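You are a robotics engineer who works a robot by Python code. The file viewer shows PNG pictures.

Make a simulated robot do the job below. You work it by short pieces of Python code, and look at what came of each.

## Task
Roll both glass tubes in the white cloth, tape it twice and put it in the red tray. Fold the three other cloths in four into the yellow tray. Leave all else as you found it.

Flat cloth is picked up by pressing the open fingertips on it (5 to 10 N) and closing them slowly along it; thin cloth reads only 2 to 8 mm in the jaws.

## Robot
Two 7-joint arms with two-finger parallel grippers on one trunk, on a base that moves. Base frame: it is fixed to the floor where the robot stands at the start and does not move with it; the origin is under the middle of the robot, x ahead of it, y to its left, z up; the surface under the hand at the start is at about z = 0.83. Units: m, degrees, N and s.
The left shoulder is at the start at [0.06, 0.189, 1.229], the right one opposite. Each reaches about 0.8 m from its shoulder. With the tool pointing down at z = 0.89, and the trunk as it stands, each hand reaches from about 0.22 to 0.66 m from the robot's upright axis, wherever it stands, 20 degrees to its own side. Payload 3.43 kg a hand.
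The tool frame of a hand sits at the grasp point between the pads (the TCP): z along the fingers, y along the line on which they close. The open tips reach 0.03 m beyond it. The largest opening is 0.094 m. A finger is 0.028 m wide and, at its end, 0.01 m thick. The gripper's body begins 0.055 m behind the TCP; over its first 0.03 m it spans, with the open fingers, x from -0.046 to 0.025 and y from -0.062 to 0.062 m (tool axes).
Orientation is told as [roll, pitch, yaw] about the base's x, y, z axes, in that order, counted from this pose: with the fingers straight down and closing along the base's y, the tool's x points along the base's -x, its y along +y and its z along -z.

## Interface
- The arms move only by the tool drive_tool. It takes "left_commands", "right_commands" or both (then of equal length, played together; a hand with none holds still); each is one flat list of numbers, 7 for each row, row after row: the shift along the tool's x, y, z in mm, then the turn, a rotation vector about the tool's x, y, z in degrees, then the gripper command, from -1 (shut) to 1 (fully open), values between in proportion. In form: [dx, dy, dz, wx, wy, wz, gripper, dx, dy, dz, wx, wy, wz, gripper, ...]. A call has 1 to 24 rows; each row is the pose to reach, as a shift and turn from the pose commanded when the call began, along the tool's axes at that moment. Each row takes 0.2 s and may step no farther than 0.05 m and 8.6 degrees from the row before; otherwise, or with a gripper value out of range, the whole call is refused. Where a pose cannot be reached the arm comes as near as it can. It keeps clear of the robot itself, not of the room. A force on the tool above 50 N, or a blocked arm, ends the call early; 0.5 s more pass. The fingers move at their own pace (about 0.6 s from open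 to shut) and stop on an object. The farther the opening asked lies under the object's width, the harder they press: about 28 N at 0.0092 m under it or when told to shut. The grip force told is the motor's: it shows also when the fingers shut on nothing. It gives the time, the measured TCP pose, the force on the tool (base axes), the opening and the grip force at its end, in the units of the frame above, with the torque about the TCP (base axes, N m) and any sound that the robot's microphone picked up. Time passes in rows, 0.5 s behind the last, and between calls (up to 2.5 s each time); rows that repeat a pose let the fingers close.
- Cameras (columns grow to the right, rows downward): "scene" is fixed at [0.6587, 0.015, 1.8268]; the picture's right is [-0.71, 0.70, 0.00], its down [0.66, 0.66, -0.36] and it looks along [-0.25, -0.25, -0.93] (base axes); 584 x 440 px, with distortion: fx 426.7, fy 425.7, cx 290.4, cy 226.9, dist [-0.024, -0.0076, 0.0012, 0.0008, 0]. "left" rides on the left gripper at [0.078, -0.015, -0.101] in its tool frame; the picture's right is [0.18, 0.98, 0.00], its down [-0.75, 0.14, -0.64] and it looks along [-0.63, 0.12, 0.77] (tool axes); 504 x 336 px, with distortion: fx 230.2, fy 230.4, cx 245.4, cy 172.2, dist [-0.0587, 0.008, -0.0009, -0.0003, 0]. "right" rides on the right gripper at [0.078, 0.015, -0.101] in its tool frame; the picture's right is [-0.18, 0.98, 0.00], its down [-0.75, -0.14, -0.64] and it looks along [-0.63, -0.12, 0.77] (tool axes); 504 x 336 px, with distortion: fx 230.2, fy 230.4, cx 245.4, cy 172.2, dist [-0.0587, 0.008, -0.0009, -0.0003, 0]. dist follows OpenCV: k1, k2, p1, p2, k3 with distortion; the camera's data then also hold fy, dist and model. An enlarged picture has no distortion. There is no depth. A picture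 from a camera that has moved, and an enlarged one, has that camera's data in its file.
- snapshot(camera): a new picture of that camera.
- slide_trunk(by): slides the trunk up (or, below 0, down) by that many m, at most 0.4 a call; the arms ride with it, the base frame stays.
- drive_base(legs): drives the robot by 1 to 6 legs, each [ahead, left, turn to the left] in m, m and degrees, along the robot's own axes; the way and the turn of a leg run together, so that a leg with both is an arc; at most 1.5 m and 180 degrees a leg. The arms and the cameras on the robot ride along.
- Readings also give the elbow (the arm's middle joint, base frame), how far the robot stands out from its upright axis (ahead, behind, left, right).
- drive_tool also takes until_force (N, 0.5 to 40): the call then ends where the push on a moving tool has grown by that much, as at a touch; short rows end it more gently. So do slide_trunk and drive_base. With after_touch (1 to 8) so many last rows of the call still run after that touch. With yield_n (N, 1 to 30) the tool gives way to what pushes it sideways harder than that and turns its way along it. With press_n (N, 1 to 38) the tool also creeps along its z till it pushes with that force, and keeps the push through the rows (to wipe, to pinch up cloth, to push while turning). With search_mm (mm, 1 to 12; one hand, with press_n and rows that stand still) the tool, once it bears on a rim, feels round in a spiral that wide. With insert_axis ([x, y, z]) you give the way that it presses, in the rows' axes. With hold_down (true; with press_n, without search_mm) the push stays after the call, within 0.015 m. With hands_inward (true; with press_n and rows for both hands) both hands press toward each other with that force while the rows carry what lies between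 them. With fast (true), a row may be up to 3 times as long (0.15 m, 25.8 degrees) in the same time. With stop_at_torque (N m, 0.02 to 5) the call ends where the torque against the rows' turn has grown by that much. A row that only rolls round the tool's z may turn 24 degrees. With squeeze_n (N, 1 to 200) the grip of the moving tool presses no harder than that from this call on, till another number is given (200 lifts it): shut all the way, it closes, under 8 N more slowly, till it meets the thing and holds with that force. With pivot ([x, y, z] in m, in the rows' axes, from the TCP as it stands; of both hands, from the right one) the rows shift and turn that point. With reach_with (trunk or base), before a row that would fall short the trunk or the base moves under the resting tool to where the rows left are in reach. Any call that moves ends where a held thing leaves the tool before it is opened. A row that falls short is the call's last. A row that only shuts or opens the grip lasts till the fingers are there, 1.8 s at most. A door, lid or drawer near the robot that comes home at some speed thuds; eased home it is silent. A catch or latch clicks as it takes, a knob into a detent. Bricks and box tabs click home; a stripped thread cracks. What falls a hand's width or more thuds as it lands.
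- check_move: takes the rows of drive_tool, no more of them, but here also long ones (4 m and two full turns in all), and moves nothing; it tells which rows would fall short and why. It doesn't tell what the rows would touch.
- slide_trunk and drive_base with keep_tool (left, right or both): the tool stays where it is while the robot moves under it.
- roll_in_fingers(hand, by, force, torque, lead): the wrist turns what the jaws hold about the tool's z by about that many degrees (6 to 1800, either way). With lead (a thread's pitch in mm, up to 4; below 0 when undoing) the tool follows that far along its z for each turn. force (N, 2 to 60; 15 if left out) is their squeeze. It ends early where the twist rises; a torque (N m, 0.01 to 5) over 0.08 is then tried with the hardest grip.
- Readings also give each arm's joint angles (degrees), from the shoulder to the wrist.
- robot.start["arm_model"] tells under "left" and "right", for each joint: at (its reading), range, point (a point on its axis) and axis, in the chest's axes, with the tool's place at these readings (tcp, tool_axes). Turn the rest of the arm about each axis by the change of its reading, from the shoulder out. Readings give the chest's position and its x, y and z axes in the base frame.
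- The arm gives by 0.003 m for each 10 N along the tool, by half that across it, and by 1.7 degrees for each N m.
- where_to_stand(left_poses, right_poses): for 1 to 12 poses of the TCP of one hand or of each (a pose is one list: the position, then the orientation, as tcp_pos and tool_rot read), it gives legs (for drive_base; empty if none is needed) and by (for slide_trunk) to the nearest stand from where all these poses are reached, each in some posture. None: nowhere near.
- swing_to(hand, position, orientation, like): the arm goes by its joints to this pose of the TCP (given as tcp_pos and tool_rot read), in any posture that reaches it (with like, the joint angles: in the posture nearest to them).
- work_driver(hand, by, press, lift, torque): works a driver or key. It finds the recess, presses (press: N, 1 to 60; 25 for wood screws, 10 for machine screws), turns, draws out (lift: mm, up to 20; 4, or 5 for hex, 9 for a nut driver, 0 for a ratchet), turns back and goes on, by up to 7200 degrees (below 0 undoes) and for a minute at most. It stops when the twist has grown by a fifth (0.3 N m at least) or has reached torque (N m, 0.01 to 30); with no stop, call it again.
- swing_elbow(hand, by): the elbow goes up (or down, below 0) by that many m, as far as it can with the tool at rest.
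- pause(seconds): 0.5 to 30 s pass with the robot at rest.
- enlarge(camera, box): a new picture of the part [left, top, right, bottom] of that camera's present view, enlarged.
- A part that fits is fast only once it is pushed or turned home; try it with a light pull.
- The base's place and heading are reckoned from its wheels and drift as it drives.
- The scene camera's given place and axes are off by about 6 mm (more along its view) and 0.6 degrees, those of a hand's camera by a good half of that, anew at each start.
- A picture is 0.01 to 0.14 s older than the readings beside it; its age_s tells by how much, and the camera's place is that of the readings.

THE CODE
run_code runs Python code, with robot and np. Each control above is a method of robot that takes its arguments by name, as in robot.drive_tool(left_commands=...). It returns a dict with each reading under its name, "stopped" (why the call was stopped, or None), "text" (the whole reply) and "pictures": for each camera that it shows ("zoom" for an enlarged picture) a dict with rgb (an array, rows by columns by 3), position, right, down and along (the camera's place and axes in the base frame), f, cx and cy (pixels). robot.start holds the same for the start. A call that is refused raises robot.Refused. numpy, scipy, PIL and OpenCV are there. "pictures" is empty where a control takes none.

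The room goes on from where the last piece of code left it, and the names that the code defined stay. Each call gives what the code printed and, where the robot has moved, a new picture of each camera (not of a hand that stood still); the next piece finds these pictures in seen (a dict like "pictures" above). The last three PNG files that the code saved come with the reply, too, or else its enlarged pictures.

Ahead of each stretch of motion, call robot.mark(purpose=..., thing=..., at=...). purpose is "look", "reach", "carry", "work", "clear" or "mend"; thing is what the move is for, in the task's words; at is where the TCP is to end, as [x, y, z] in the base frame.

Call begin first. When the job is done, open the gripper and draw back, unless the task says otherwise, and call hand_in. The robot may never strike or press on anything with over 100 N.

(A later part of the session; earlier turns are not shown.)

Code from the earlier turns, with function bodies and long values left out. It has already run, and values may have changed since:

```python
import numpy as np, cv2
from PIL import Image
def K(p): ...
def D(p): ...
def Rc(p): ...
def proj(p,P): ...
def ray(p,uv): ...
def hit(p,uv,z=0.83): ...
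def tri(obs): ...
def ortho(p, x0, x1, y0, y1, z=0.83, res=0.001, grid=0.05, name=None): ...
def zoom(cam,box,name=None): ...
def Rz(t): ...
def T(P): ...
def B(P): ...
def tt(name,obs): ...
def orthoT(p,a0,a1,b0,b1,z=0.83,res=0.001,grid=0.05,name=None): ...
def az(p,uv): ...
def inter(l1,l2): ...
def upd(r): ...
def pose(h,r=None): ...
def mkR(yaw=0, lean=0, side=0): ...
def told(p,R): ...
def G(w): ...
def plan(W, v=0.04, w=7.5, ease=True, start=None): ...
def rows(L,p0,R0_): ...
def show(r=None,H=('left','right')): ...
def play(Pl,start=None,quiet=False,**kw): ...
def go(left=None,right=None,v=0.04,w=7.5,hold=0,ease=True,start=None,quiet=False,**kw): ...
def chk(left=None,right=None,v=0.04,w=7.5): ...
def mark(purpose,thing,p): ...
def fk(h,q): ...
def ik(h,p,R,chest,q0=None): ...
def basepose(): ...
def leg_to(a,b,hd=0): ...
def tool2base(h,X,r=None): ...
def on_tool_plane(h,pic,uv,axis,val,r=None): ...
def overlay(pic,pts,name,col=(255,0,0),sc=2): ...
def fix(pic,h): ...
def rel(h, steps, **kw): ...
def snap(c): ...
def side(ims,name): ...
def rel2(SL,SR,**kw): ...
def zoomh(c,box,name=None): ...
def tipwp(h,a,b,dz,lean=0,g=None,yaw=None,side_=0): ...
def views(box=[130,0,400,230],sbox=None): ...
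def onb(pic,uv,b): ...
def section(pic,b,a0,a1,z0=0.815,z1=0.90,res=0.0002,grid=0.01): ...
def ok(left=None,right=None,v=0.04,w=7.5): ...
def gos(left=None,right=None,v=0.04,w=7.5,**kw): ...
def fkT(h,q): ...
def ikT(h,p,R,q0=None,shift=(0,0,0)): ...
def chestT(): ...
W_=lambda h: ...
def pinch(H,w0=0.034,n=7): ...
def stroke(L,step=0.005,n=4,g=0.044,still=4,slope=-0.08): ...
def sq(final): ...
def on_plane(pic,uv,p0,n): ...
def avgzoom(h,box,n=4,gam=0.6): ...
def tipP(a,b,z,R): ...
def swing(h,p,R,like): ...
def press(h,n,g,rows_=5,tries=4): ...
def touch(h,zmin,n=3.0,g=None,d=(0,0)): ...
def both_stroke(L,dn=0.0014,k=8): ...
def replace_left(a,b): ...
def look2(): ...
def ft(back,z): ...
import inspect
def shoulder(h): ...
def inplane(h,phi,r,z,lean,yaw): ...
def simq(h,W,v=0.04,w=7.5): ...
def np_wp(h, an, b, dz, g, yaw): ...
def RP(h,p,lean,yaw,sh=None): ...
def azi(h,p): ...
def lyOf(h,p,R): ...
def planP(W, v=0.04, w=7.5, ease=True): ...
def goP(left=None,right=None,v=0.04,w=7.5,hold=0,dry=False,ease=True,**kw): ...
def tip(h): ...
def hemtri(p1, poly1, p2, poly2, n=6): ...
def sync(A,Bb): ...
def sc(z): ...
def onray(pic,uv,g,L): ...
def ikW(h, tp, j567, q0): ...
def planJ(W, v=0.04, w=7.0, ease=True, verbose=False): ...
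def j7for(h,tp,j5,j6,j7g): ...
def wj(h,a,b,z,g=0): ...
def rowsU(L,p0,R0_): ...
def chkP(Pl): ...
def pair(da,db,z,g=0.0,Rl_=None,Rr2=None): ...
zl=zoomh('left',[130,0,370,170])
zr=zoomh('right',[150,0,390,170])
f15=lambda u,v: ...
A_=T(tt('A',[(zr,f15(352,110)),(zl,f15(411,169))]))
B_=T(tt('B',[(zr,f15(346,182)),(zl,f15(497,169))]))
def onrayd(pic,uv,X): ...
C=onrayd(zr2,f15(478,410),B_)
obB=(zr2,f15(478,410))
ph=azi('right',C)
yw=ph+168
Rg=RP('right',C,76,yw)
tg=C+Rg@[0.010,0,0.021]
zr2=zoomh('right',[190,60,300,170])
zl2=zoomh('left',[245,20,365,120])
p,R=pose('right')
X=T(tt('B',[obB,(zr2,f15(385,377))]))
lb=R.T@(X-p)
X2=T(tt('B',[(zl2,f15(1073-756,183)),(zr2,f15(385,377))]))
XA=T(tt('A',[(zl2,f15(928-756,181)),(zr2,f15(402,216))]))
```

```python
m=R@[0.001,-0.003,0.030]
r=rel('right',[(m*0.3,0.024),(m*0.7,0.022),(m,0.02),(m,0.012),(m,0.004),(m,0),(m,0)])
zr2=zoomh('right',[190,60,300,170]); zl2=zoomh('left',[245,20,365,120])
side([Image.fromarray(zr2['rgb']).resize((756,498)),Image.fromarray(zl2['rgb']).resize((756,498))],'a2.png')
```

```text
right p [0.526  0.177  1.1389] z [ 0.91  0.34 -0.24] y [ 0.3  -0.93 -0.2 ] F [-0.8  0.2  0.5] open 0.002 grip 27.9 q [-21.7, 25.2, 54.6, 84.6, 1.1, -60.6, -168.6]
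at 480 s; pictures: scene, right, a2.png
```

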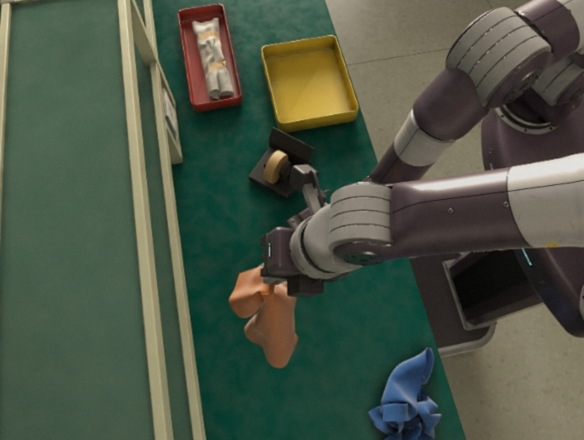

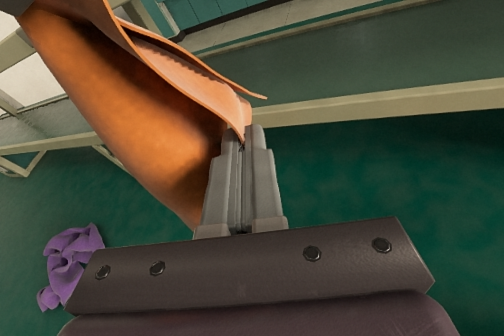

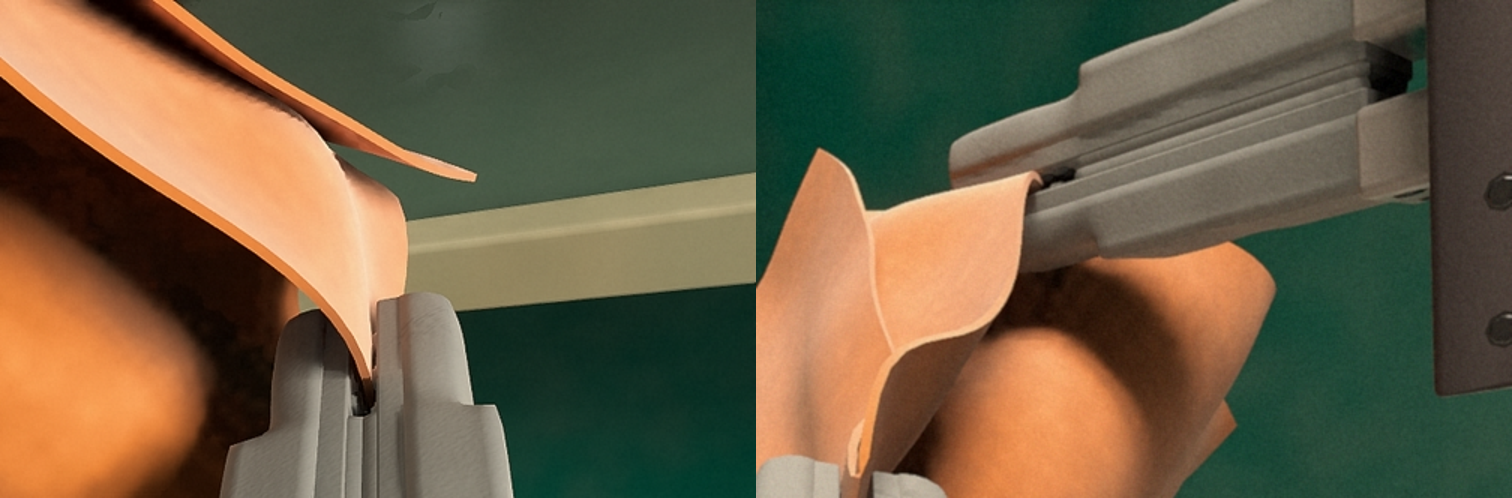

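```python
WL=[((0.535,0.225,1.245),24,80,0.04),((0.50,0.31,1.22),30,62,0.045),((0.43,0.34,1.13),44,30,0.045),((0.39,0.27,1.04),58,-13,0.045)]
WR=[((0.553,0.185,1.14),74,186,0),((0.545,0.17,1.19),58,165,0),((0.535,0.19,1.245),36,120,0),((0.535,0.22,1.26),25,75,0)]
mark('mend','hang the orange cloth from the corner',[0.525,0.215,1.287])
goP(left=WL,right=WR,v=0.035,w=8)
```

```text
18 rows: every row is in reach
left p [0.3649 0.2773 1.056 ] z [ 0.82 -0.21 -0.53] y [ 0.23  0.97 -0.02] F [-0.6 -0.   0.5] open 0.0447 grip 0.1 q [-13.9, 17.5, 67.7, 109.5, 0.0, -72.9, 1.2]
right p [0.5234 0.2148 1.2872] z [ 0.38  0.18 -0.91] y [-0.9   0.28 -0.32] F [-0.3 -0.4  0.2] open 0.002 grip 28.0 q [-24.9, 26.3, 13.7, 72.7, 0.5, 42.4, -51.0]
at 485 s; pictures: scene, right, left
```

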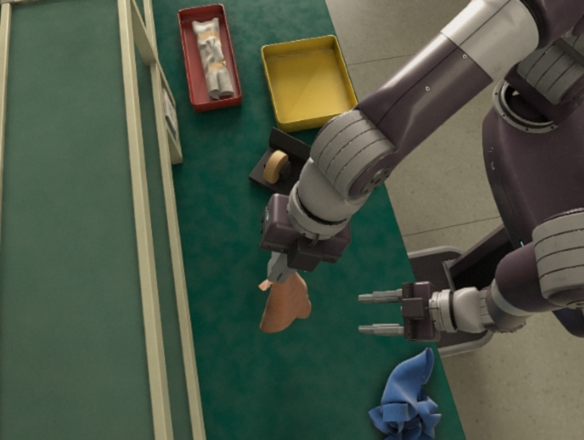

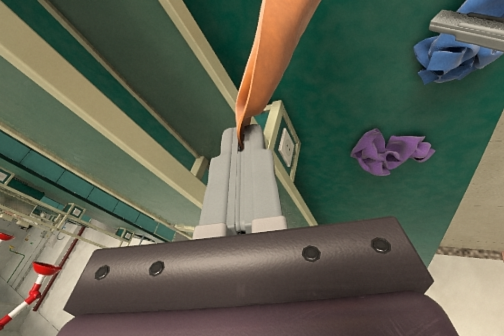

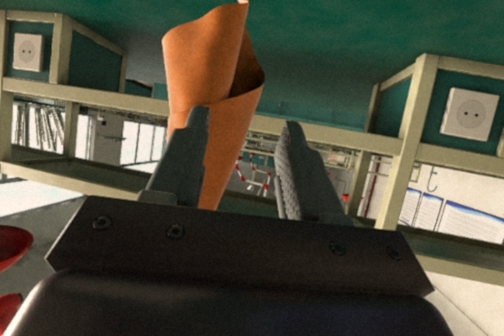

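```python
zs=zoom('scene',[230,245,340,365]); zl=zoomh('left',[130,10,360,230]); zr=zoomh('right',[150,0,400,190])
side([Image.fromarray(zr['rgb']).resize((756,498)),Image.fromarray(zl['rgb']).resize((756,498))],'a2.png')
Image.fromarray(zs['rgb']).resize((876,664)).save('a1.png')
```

```text
at 487 s; pictures: a2.png, a1.png
```

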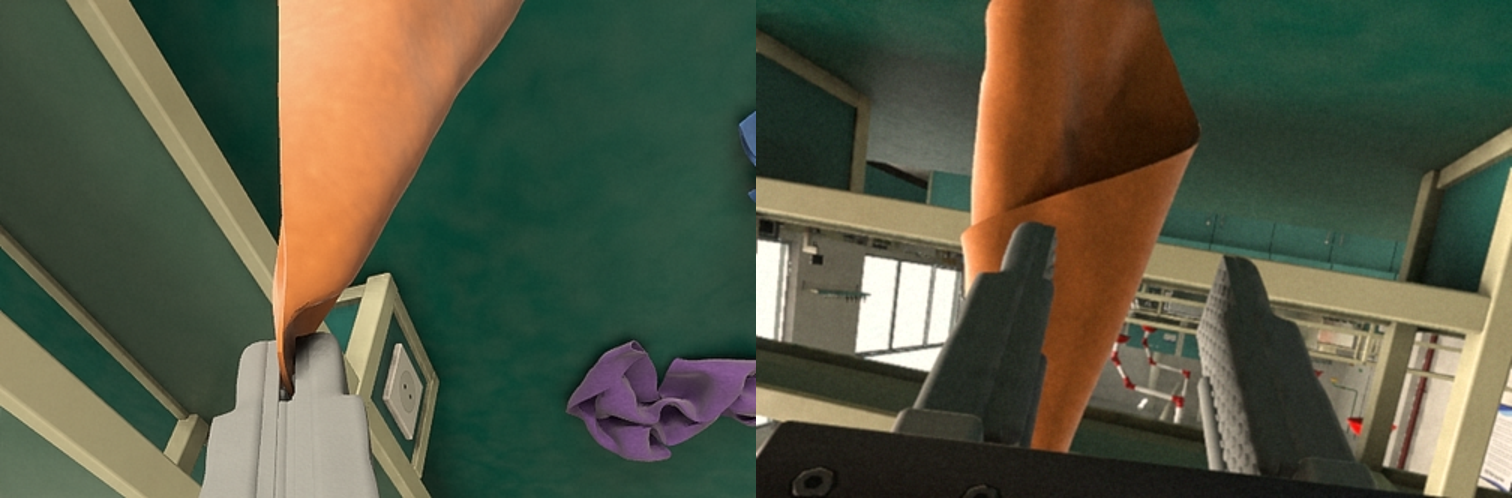

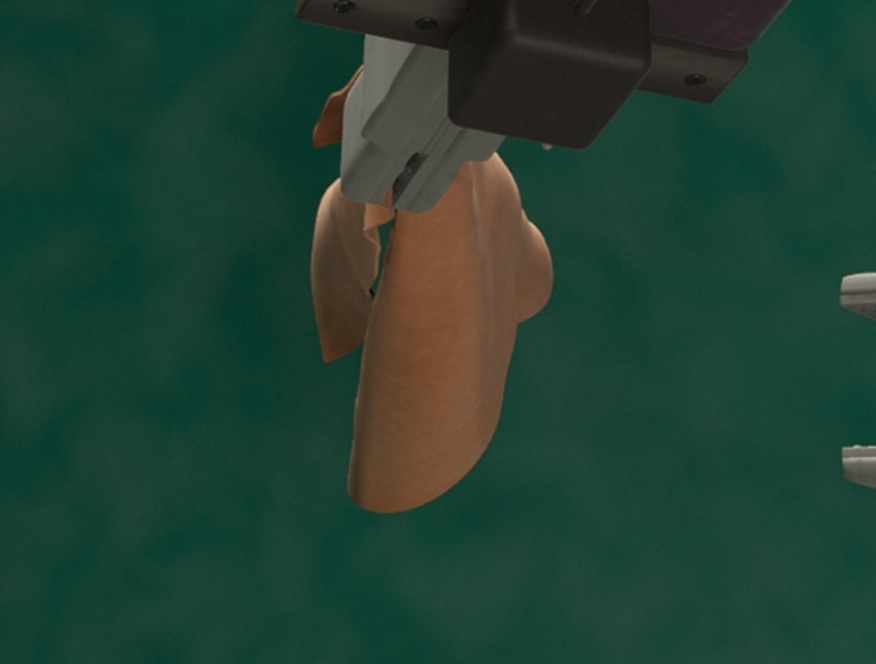

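```python
zr1=zoomh('right',[215,50,295,160]); zs1=zoom('scene',[250,255,310,335]); zl1=zoomh('left',[140,70,230,160])
side([Image.fromarray(zr1['rgb']).resize((756,498)),Image.fromarray(zl1['rgb']).resize((756,498))],'a2.png')
Image.fromarray(zs1['rgb']).resize((1168,886)).save('a1.png')
g=tip('right')
for nm,uv in (('c1',(322,147)),('c2',(325,362))):
    for L_ in (0.24,0.31,0.40):
        X=onray(sc(zs),np.array(uv)/1.5,g,L_); print(nm,L_,X.round(3),(proj(zl,B(X))*1.5+[756,0]).round(),(proj(zr,B(X))*1.5).round())
for L_ in (0.24,0.27,0.31): X=onray(zl,f15(962-756,235),g,L_); print('left pt',L_,X.round(3),(proj(sc(zs),B(X))*1.5).round())
```

```text
c1 0.24 [0.545 0.155 1.029] [990. 251.] [ 357. -175.]
c1 0.31 [0.546 0.136 0.962] [977. 135.] [ 373. -278.]
c1 0.4 [0.547 0.113 0.875] [960. -19.] [ 390. -387.]
c2 0.24 [0.558 0.227 1.021] [1108.  259.] [393.  27.]
c2 0.31 [0.56  0.214 0.951] [1107.  143.] [406. -57.]
c2 0.4 [0.562 0.198 0.862] [1107.  -12.] [ 420. -146.]
code173:2: RuntimeWarning: invalid value encountered in sqrt
  d=T(ray(pic,uv)[0]); o=T(pic['position']); b_=d@(o-g); t=-b_+np.sqrt(b_**2-((o-g)@(o-g)-L*L)); return o+d*t
left pt 0.24 [nan nan nan] [nan nan]
left pt 0.27 [0.591 0.112 1.019] [176.  65.]
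left pt 0.31 [0.658 0.077 1.014] [-20.  16.]
at 490 s; pictures: a2.png, a1.png
```

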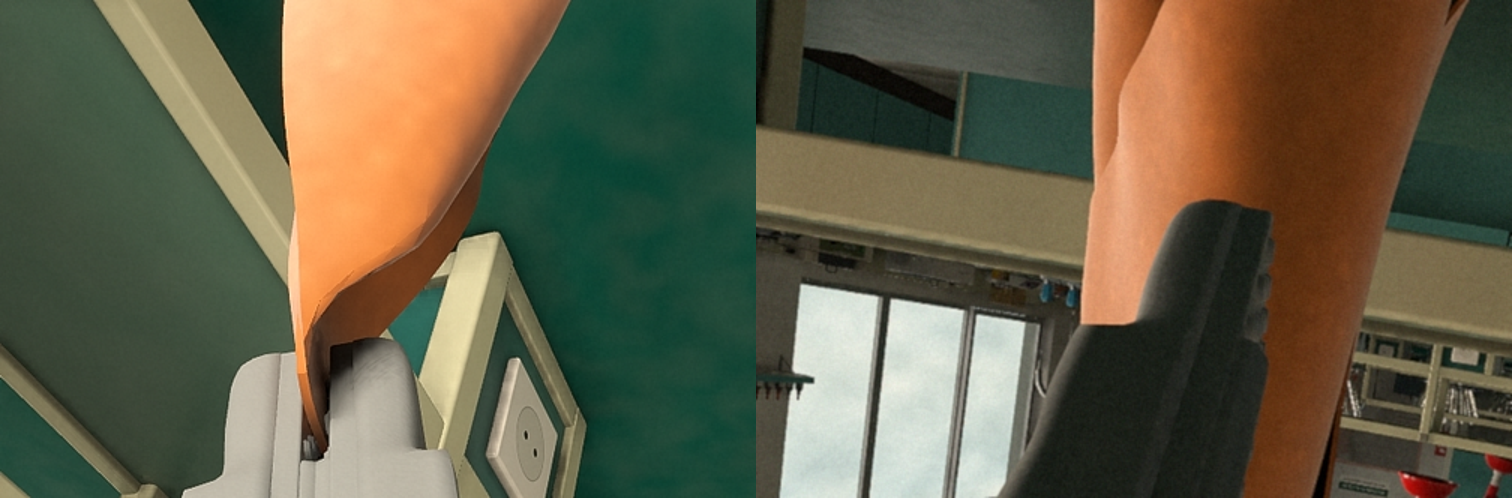

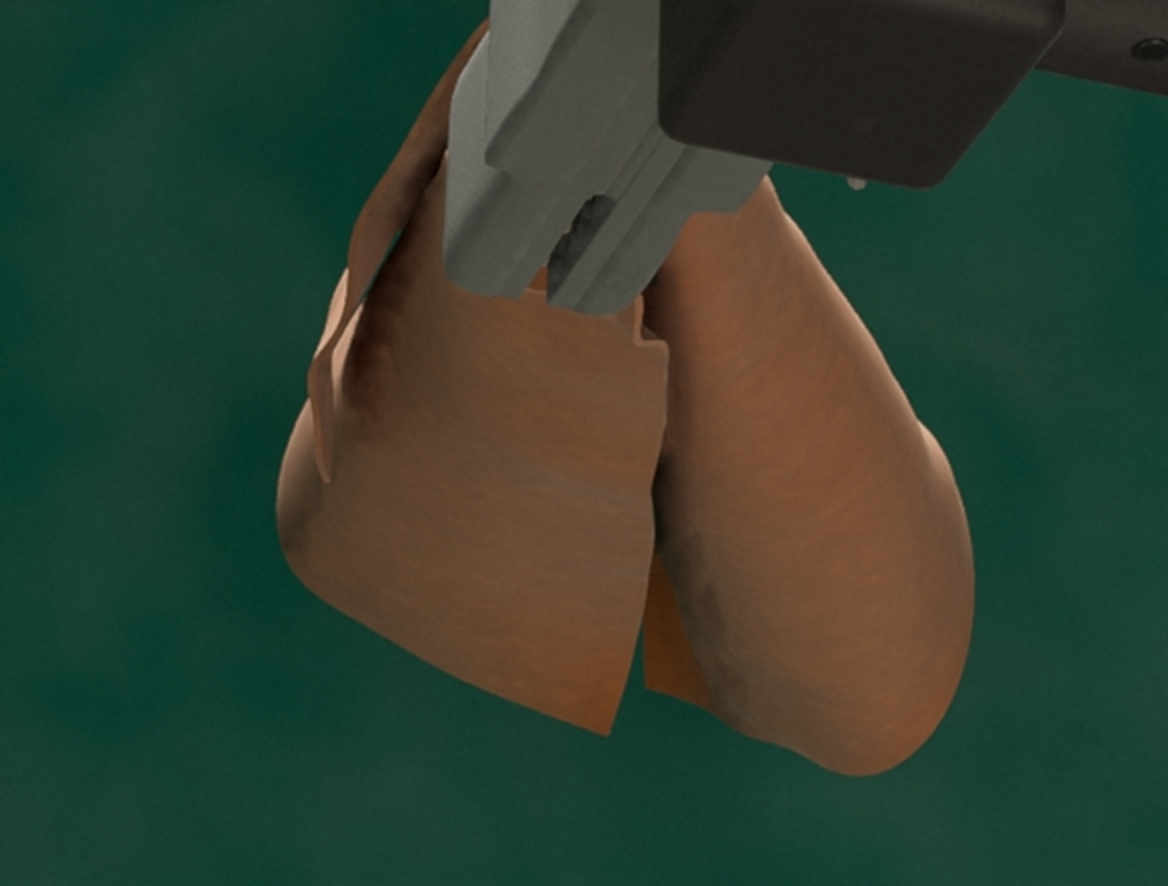

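```python
WR=[((0.525,0.19,1.26),20,-112,0)]
WL=[((0.40,0.265,1.05),60,-14,0.035)]
mark('mend','the next corner of the orange cloth',[0.375,0.27,1.065])
goP(left=WL,right=WR,v=0.03,w=8)
```

```text
25 rows: every row is in reach
left p [0.3751 0.2708 1.0642] z [ 0.84 -0.22 -0.5 ] y [ 0.25  0.97 -0.01] F [-0.4  0.   0.6] open 0.0356 grip 0.0 q [-14.5, 17.0, 66.9, 108.9, 0.2, -72.8, 0.5]
right p [0.5158 0.1856 1.2888] z [ 0.32  0.12 -0.94] y [ 0.89 -0.39  0.25] F [-0.3 -0.2 -0.1] open 0.002 grip 27.3 q [-22.7, 25.5, 13.5, 72.7, -0.6, 48.4, 135.2]
at 497 s; pictures: scene, right, left
```

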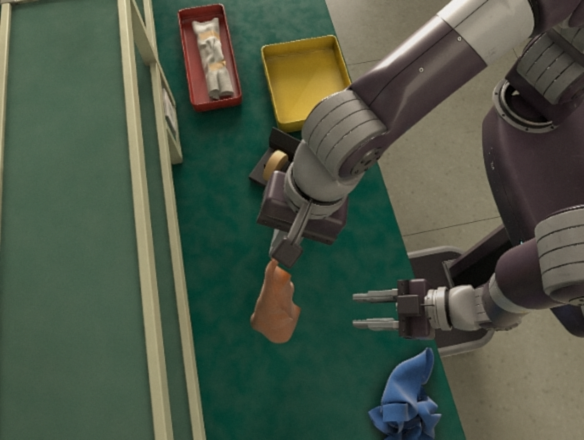

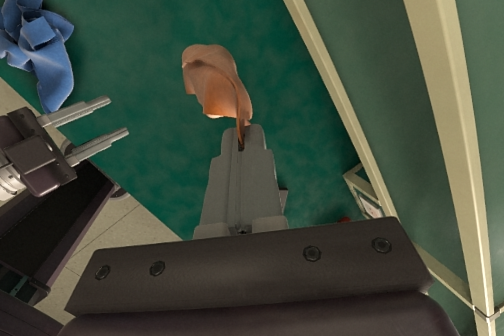

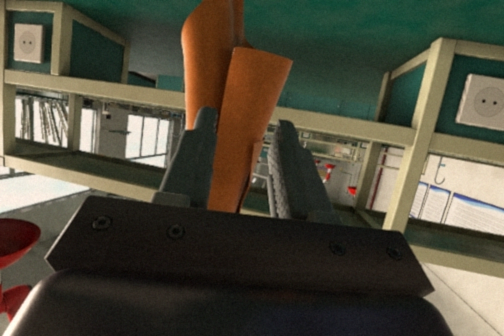

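```python
def look3(sb=[230,235,345,365],lb=[130,10,360,230],rb=[130,20,360,200]):
    zs=sc(zoom('scene',sb)); zl=zoomh('left',lb); zr=zoomh('right',rb)
    side([Image.fromarray(zr['rgb']).resize((756,498)),Image.fromarray(zl['rgb']).resize((756,498))],'a2.png')
    Image.fromarray(zs['rgb']).resize((876,664)).save('a1.png'); return zs,zl,zr
zs,zl,zr=look3()
```

```text
at 499 s; pictures: a2.png, a1.png
```

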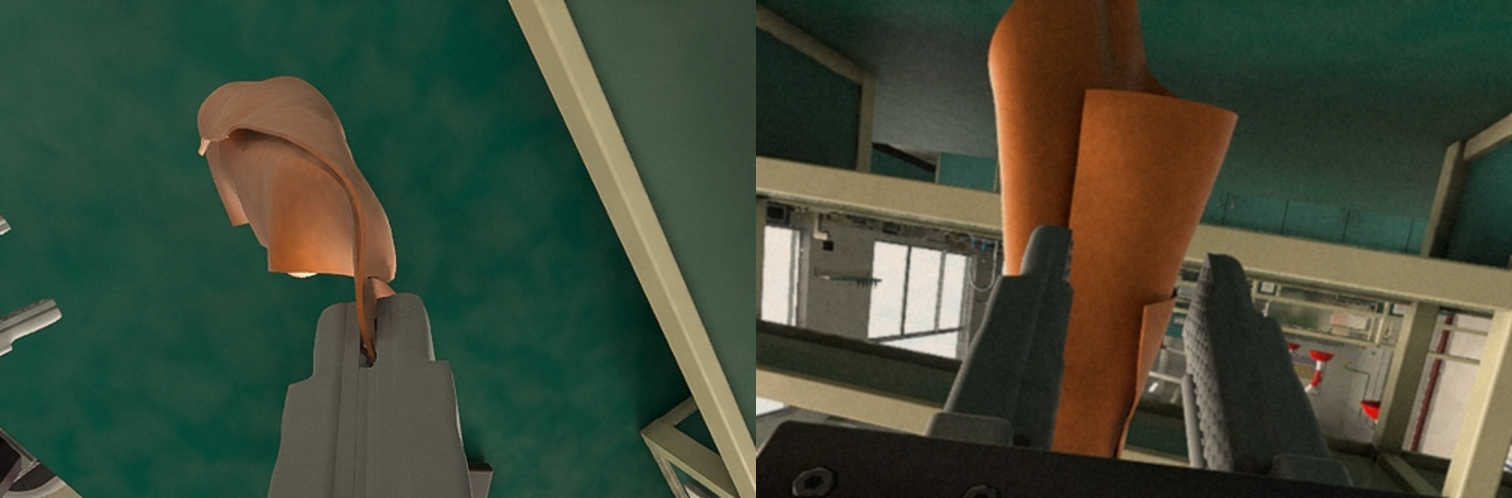

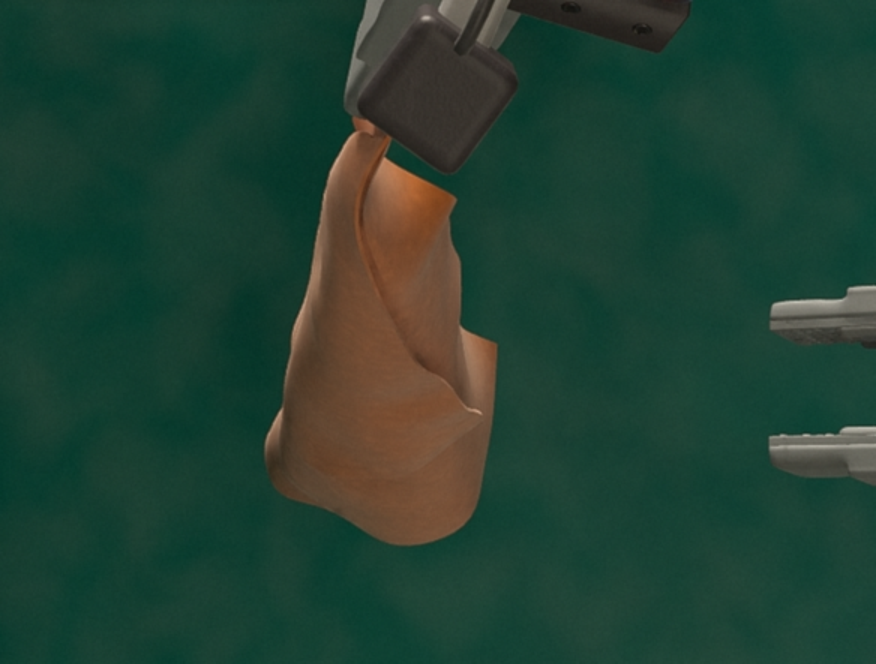

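```python
K1=T(tt('K1',[(zr,f15(200,153)),(zl,f15(387,305))])); g=tip('right'); print(np.linalg.norm(K1-g),azi('left',K1))
print(T(tt('K1s',[(zs,f15(482,412)),(zl,f15(387,305))])))
K2=T(tt('K2',[(zs,f15(497,343)),(zl,f15(330,89))])); print(np.linalg.norm(K2-g))
zl2=zoomh('left',[225,115,295,215]); zr2=zoomh('right',[170,40,240,110]); zs2=sc(zoom('scene',[270,285,310,335]))
side([Image.fromarray(zr2['rgb']).resize((756,498)),Image.fromarray(zl2['rgb']).resize((756,498))],'a2.png')
Image.fromarray(zs2['rgb']).resize((876,664)).save('a1.png')
```

```text
K1 [0.5084 0.2525 1.0588] [array([-1.4, -2.5]), array([-2.4, -0.4])]
0.2121578298716077 -12.877590747790661
K1s [0.5035 0.2549 1.0586] [array([0. , 0.2]), array([-0.2,  0. ])]
[0.5035 0.2549 1.0586]
K2 [0.4877 0.2148 0.9664] [array([ 0. , -0.4]), array([0.3, 0. ])]
0.29765749639967193
at 499 s; pictures: a2.png, a1.png
```

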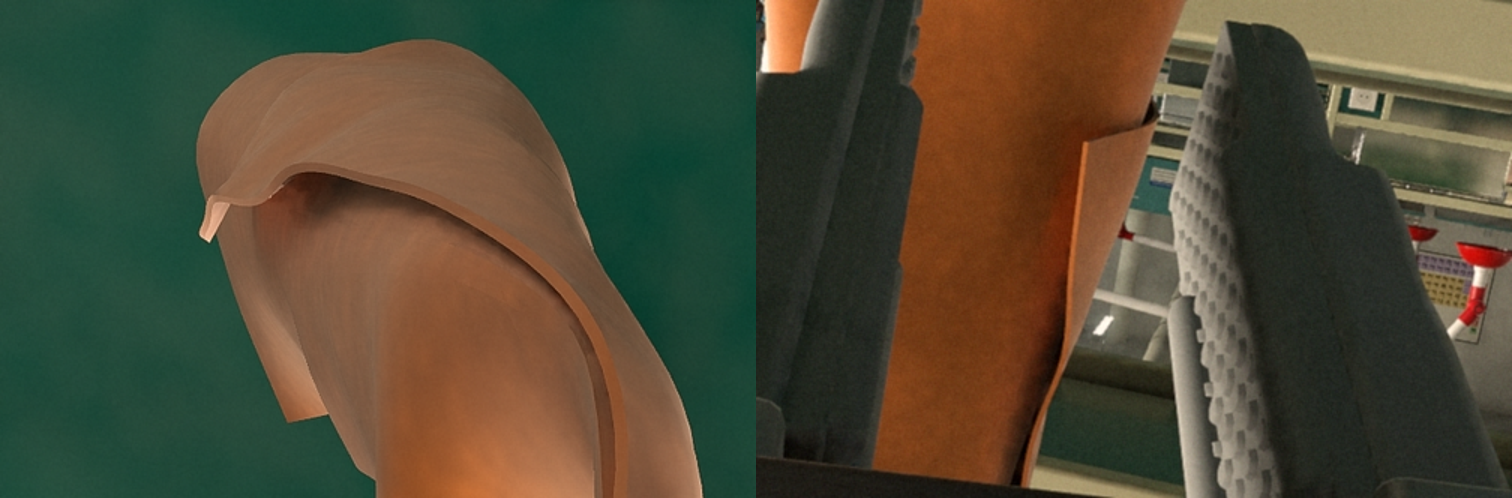

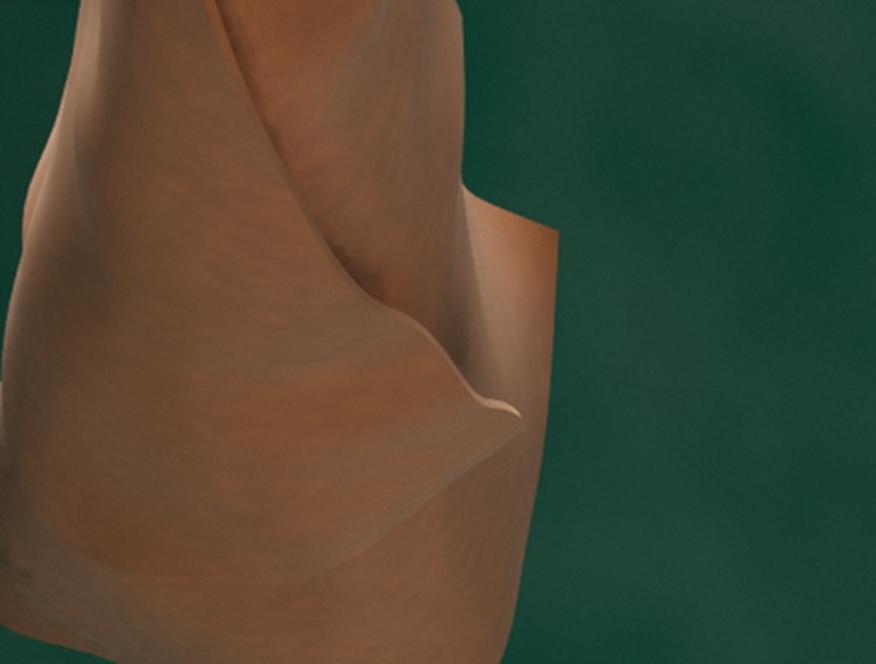

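```python
K=np.array([0.505,0.254,1.059]); g2=np.array([0.52,0.185,1.26]); C=g2+Rz(-28)@(K-g); print(C)
ph=azi('left',C); Rg=RP('left',C,72,ph); tg=C+Rg@[-0.010,0.007,0.021]
mark('mend','the next corner of the orange cloth',tg-Rg[:,2]*0.08)
goP(left=[(tg-Rg[:,2]*0.05,72,ph,0.024)],right=[(g2,20,-140,0)],v=0.025,w=6)
```

```text
[0.5324 0.2517 1.0584]
6 rows: every row is in reach
left p [0.4823 0.2697 1.0875] z [ 0.93 -0.19 -0.31] y [0.21 0.98 0.02] F [-0.5 -0.2  0.6] open 0.0246 grip 0.1 q [-11.1, 25.9, 61.3, 91.9, -0.3, -71.3, -1.0]
right p [0.5103 0.1815 1.2872] z [ 0.32  0.13 -0.94] y [ 0.63 -0.77  0.11] F [-0.1 -0.2 -0.2] open 0.002 grip 28.0 q [-22.4, 23.5, 14.5, 75.0, 0.1, 46.6, 161.9]
at 501 s; pictures: scene, right, left
```

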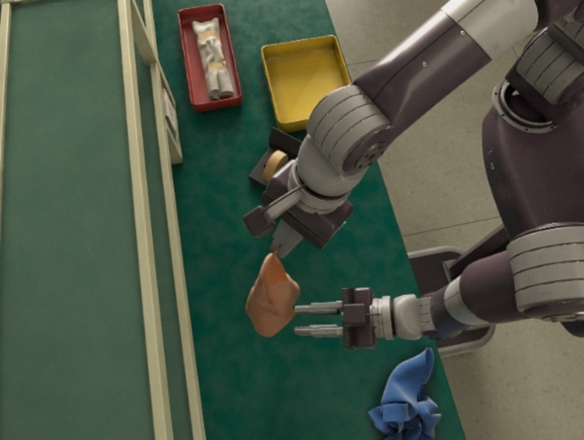

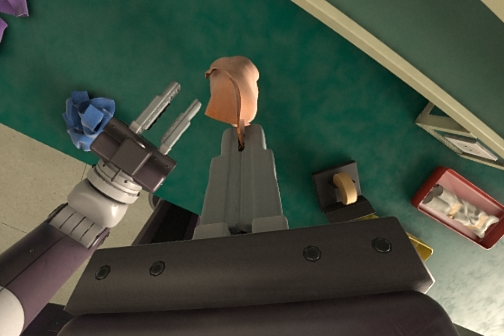

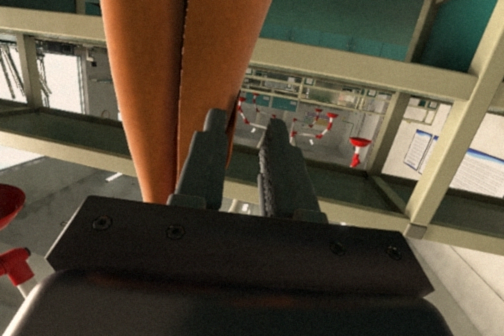

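```python
zs,zl,zr=look3([255,270,335,350],[195,60,305,180],[150,30,270,140])
```

```text
at 502 s; pictures: a2.png, a1.png
```

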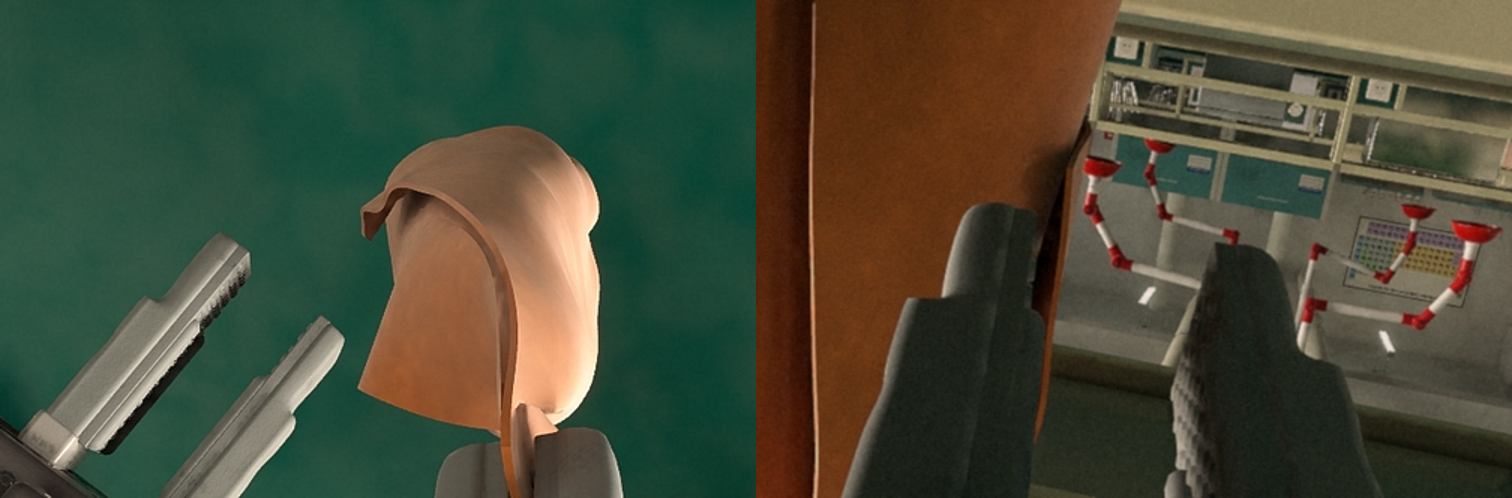

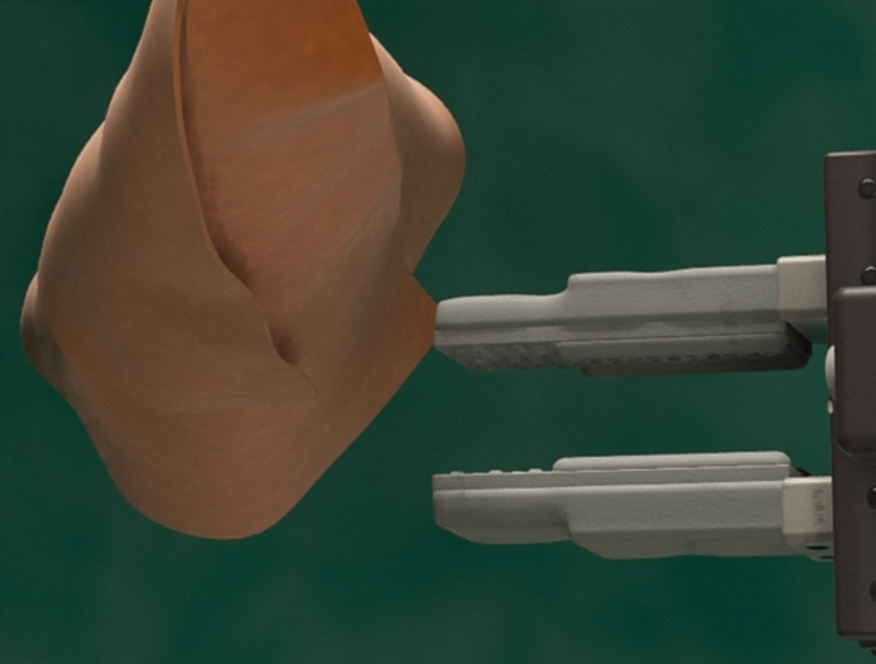

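```python
p,R=pose('left')
X=T(tt('K1',[(zs,f15(317,393)),(zl,f15(316,163))])); print(R.T@(X-p))
X2=T(tt('K1',[(zr,f15(367,240)),(zl,f15(316,163))])); print(R.T@(X2-p))
zl2=zoomh('left',[215,65,270,125]); Image.fromarray(zl2['rgb']).resize((756,498)).save('a1.png')
# where the scene camera puts the left fingertips
for s_ in (-1,1): print((proj(zs,B(p+R@[-0.014,s_*0.0123,0.03]))*1.5).round())
```

```text
Traceback (most recent call last):
  File "code226", line 2, in <module>
    X=T(tt('K1',[(zs,f15(317,393)),(zl,f15(316,163))])); print(R.T@(X-p))
        ~~^^^^^^^^^^^^^^^^^^^^^^^^^^^^^^^^^^^^^^^^^^^^
  File "code5", line 13, in tt
    X,r=tri(obs);print(name,T(X),r);return X
        ~~~^^^^^
  File "code2", line 31, in tri
    d=ray(p,uv)[0];M=np.eye(3)-np.outer(d,d);A+=M;b+=M@p['position']
      ~~~^^^^^^
  File "code2", line 21, in ray
    n=cv2.undistortPointsIter(np.array(uv,float).reshape(-1,1,2),K(p),D(p),None,None,(3,50,1e-9)).reshape(-1,2)
                                                                 ~^^^
TypeError: 'numpy.ndarray' object is not callable
at 502 s; pictures: none, as the robot has not moved
```

```python
def K(p): return np.array([[p['f'],0,p['cx']],[0,p.get('fy',p['f']) or p['f'],p['cy']],[0,0,1.0]])
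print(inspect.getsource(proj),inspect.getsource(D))
p,R=pose('left')
X=T(tt('K1',[(zs,f15(317,393)),(zl,f15(316,163))])); print(R.T@(X-p))
X2=T(tt('K1',[(zr,f15(367,240)),(zl,f15(316,163))])); print(R.T@(X2-p))
zl2=zoomh('left',[215,65,270,125]); Image.fromarray(zl2['rgb']).resize((756,498)).save('a1.png')
for s_ in (-1,1): print((proj(zs,B(p+R@[-0.014,s_*0.0123,0.03]))*1.5).round())
```

```text
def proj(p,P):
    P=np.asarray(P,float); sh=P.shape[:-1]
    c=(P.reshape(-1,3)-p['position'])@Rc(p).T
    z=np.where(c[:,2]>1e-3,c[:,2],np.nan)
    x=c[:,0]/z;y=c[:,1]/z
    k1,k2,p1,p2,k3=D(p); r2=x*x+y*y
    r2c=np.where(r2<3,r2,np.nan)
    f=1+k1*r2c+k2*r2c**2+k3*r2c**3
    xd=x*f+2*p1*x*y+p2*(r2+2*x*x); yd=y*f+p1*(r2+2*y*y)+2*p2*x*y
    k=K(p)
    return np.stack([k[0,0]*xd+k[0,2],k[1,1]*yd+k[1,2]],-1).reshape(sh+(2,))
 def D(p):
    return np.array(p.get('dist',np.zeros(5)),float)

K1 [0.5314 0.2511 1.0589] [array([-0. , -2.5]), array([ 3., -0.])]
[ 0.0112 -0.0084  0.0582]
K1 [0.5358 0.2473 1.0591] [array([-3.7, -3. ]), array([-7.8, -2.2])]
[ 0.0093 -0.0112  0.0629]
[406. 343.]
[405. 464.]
at 502 s; pictures: a1.png
```

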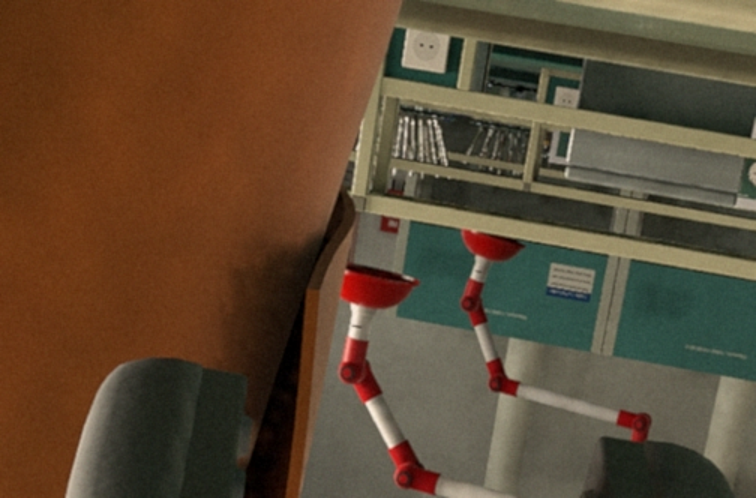

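```python
st=[(R@[0,0.0015,z],0.024) for z in (0.012,0.028,0.04,0.05,0.056)]
rel('left',st)
zs,zl,zr=look3([245,275,325,355],[195,60,305,180],[160,30,280,140])
```

```text
left p [0.5344 0.2599 1.0697] z [ 0.93 -0.19 -0.31] y [0.21 0.98 0.01] F [-0.6 -0.   0.4] open 0.0246 grip 0.1 q [-11.0, 35.2, 56.0, 80.9, -0.5, -64.2, -0.9]
at 504 s; pictures: scene, left, a2.png, a1.png
```

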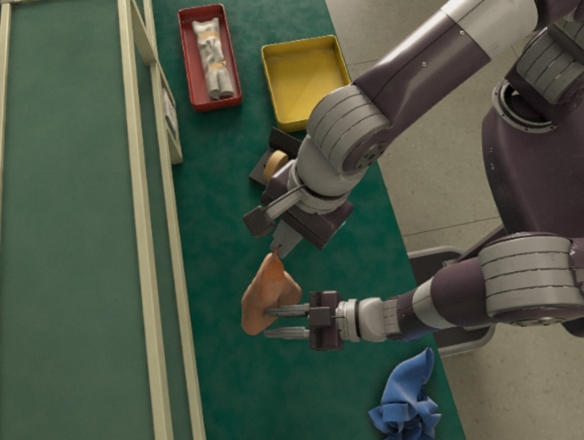

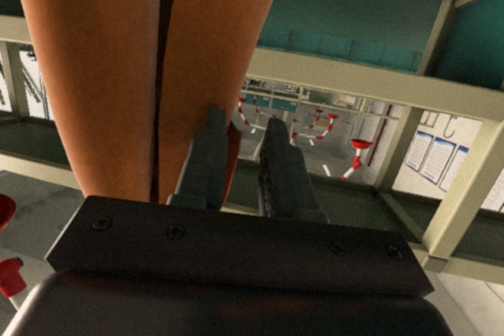

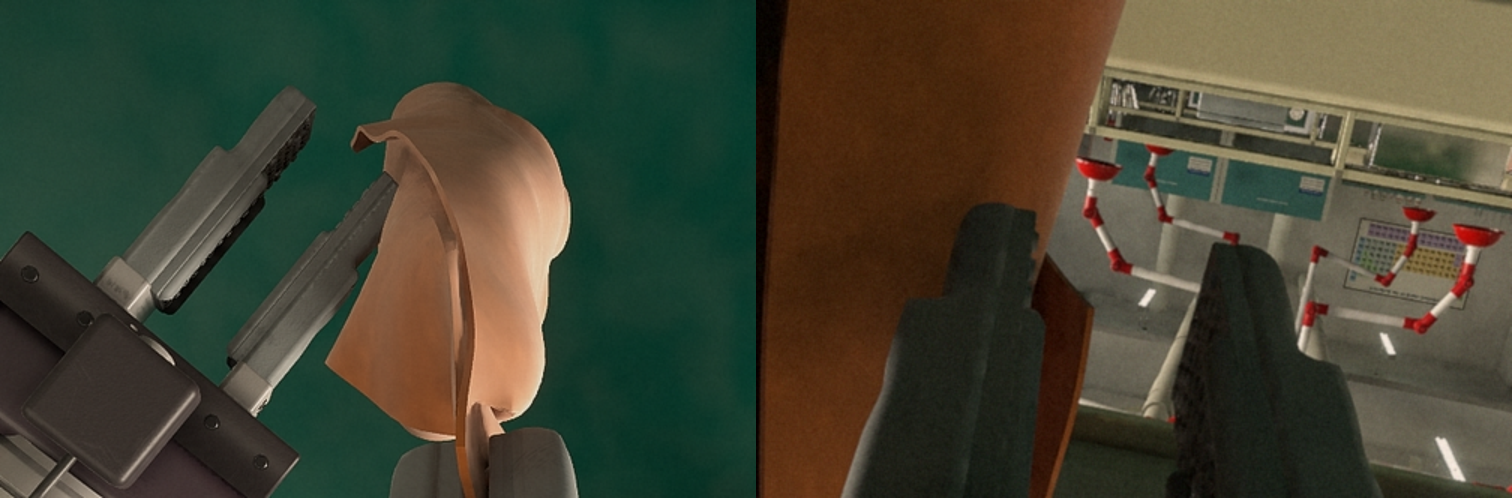

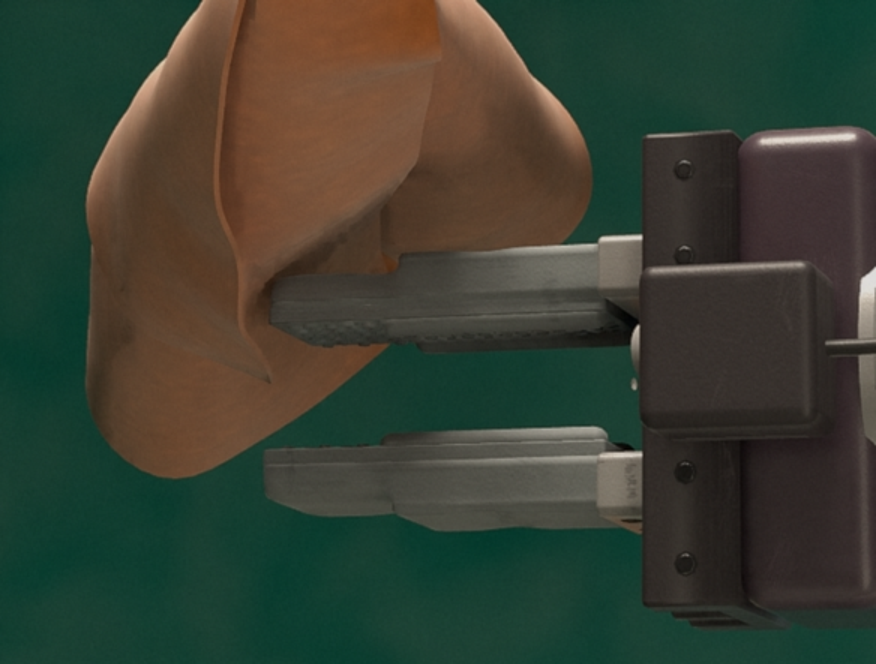

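```python
p,R=pose('left')
st=[(R@[-0.001,0.003,0.001],0.024),(R@[-0.002,0.007,0.004],0.024),(R@[-0.002,0.008,0.006],0.024)]
rel('left',st)
zs,zl,zr=look3([245,275,325,355],[195,60,305,180],[160,30,280,140])
```

```text
left p [0.5427 0.2662 1.0697] z [ 0.93 -0.19 -0.31] y [0.21 0.98 0.02] F [-0.6 -0.2  0.6] open 0.0246 grip 0.1 q [-9.6, 36.0, 55.1, 79.7, -2.0, -63.1, -0.6]
at 506 s; pictures: scene, left, a2.png, a1.png
```

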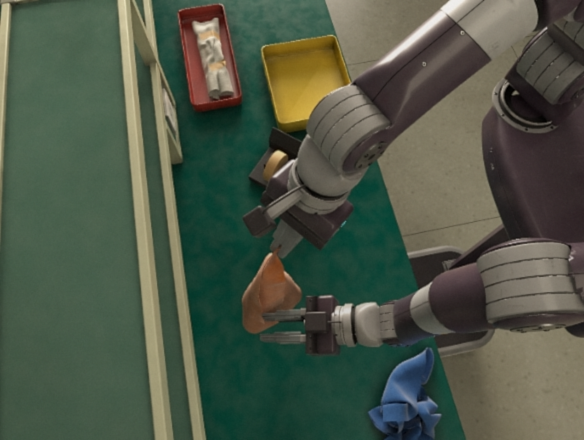

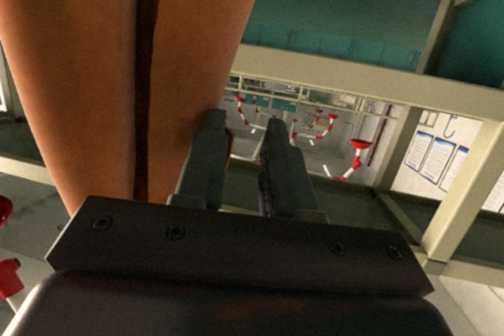

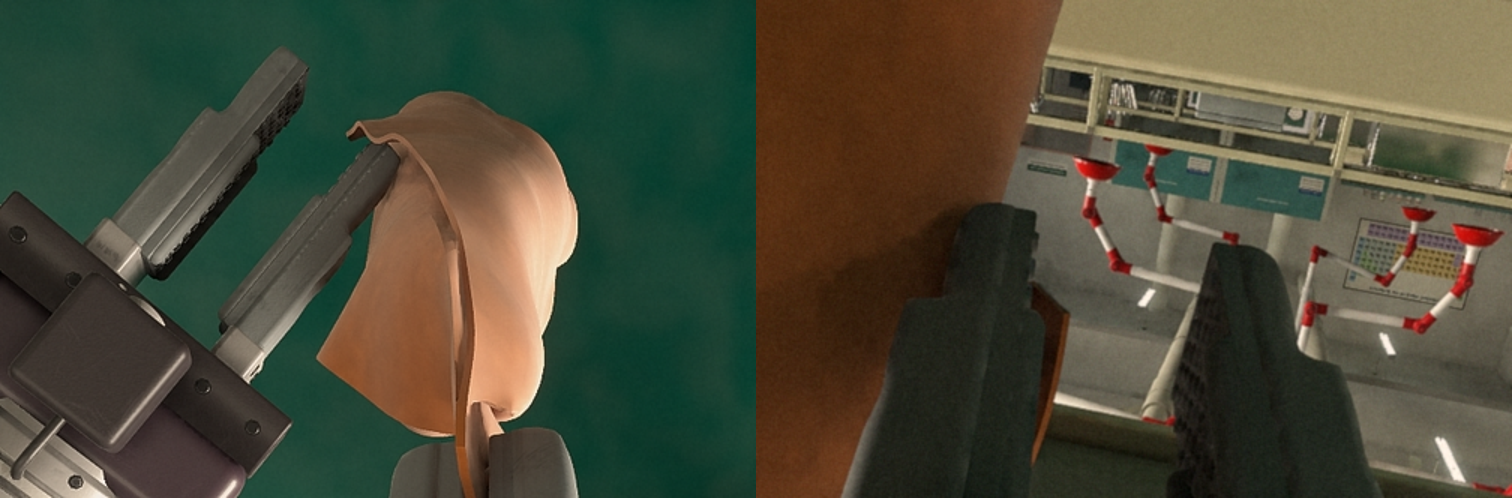

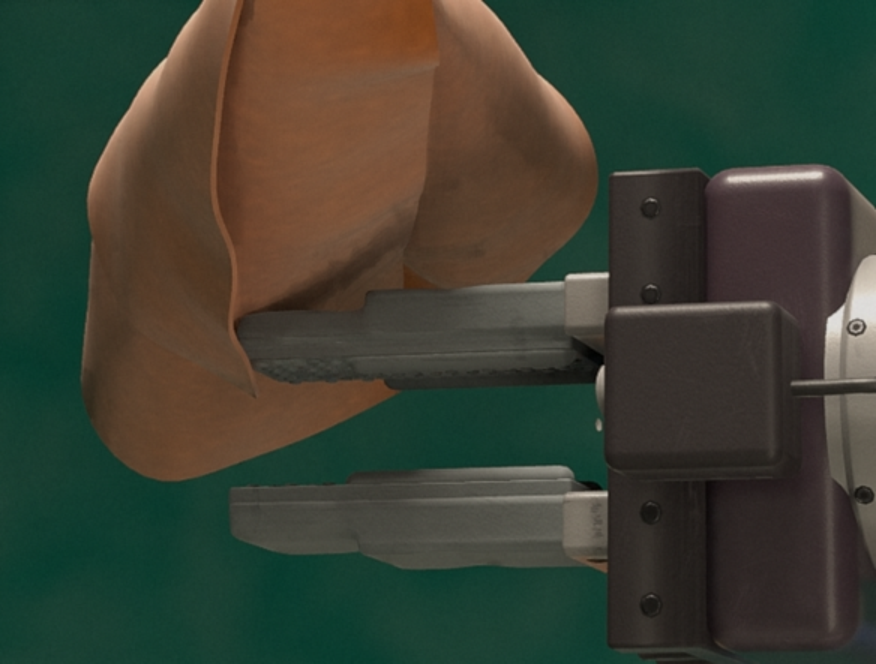

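```python
goP(right=[(tip('right'),20,-110,0)],w=4)
zs,zl,zr=look3([245,275,325,355],[195,60,305,180],[150,40,270,150])
```

```text
9 rows: every row is in reach
right p [0.5099 0.1808 1.2873] z [ 0.31  0.13 -0.94] y [ 0.9  -0.36  0.25] F [-0.7  0.  -0.1] open 0.002 grip 28.1 q [-22.2, 23.6, 14.5, 74.7, 0.5, 47.3, 132.0]
at 511 s; pictures: scene, right, a2.png, a1.png
```

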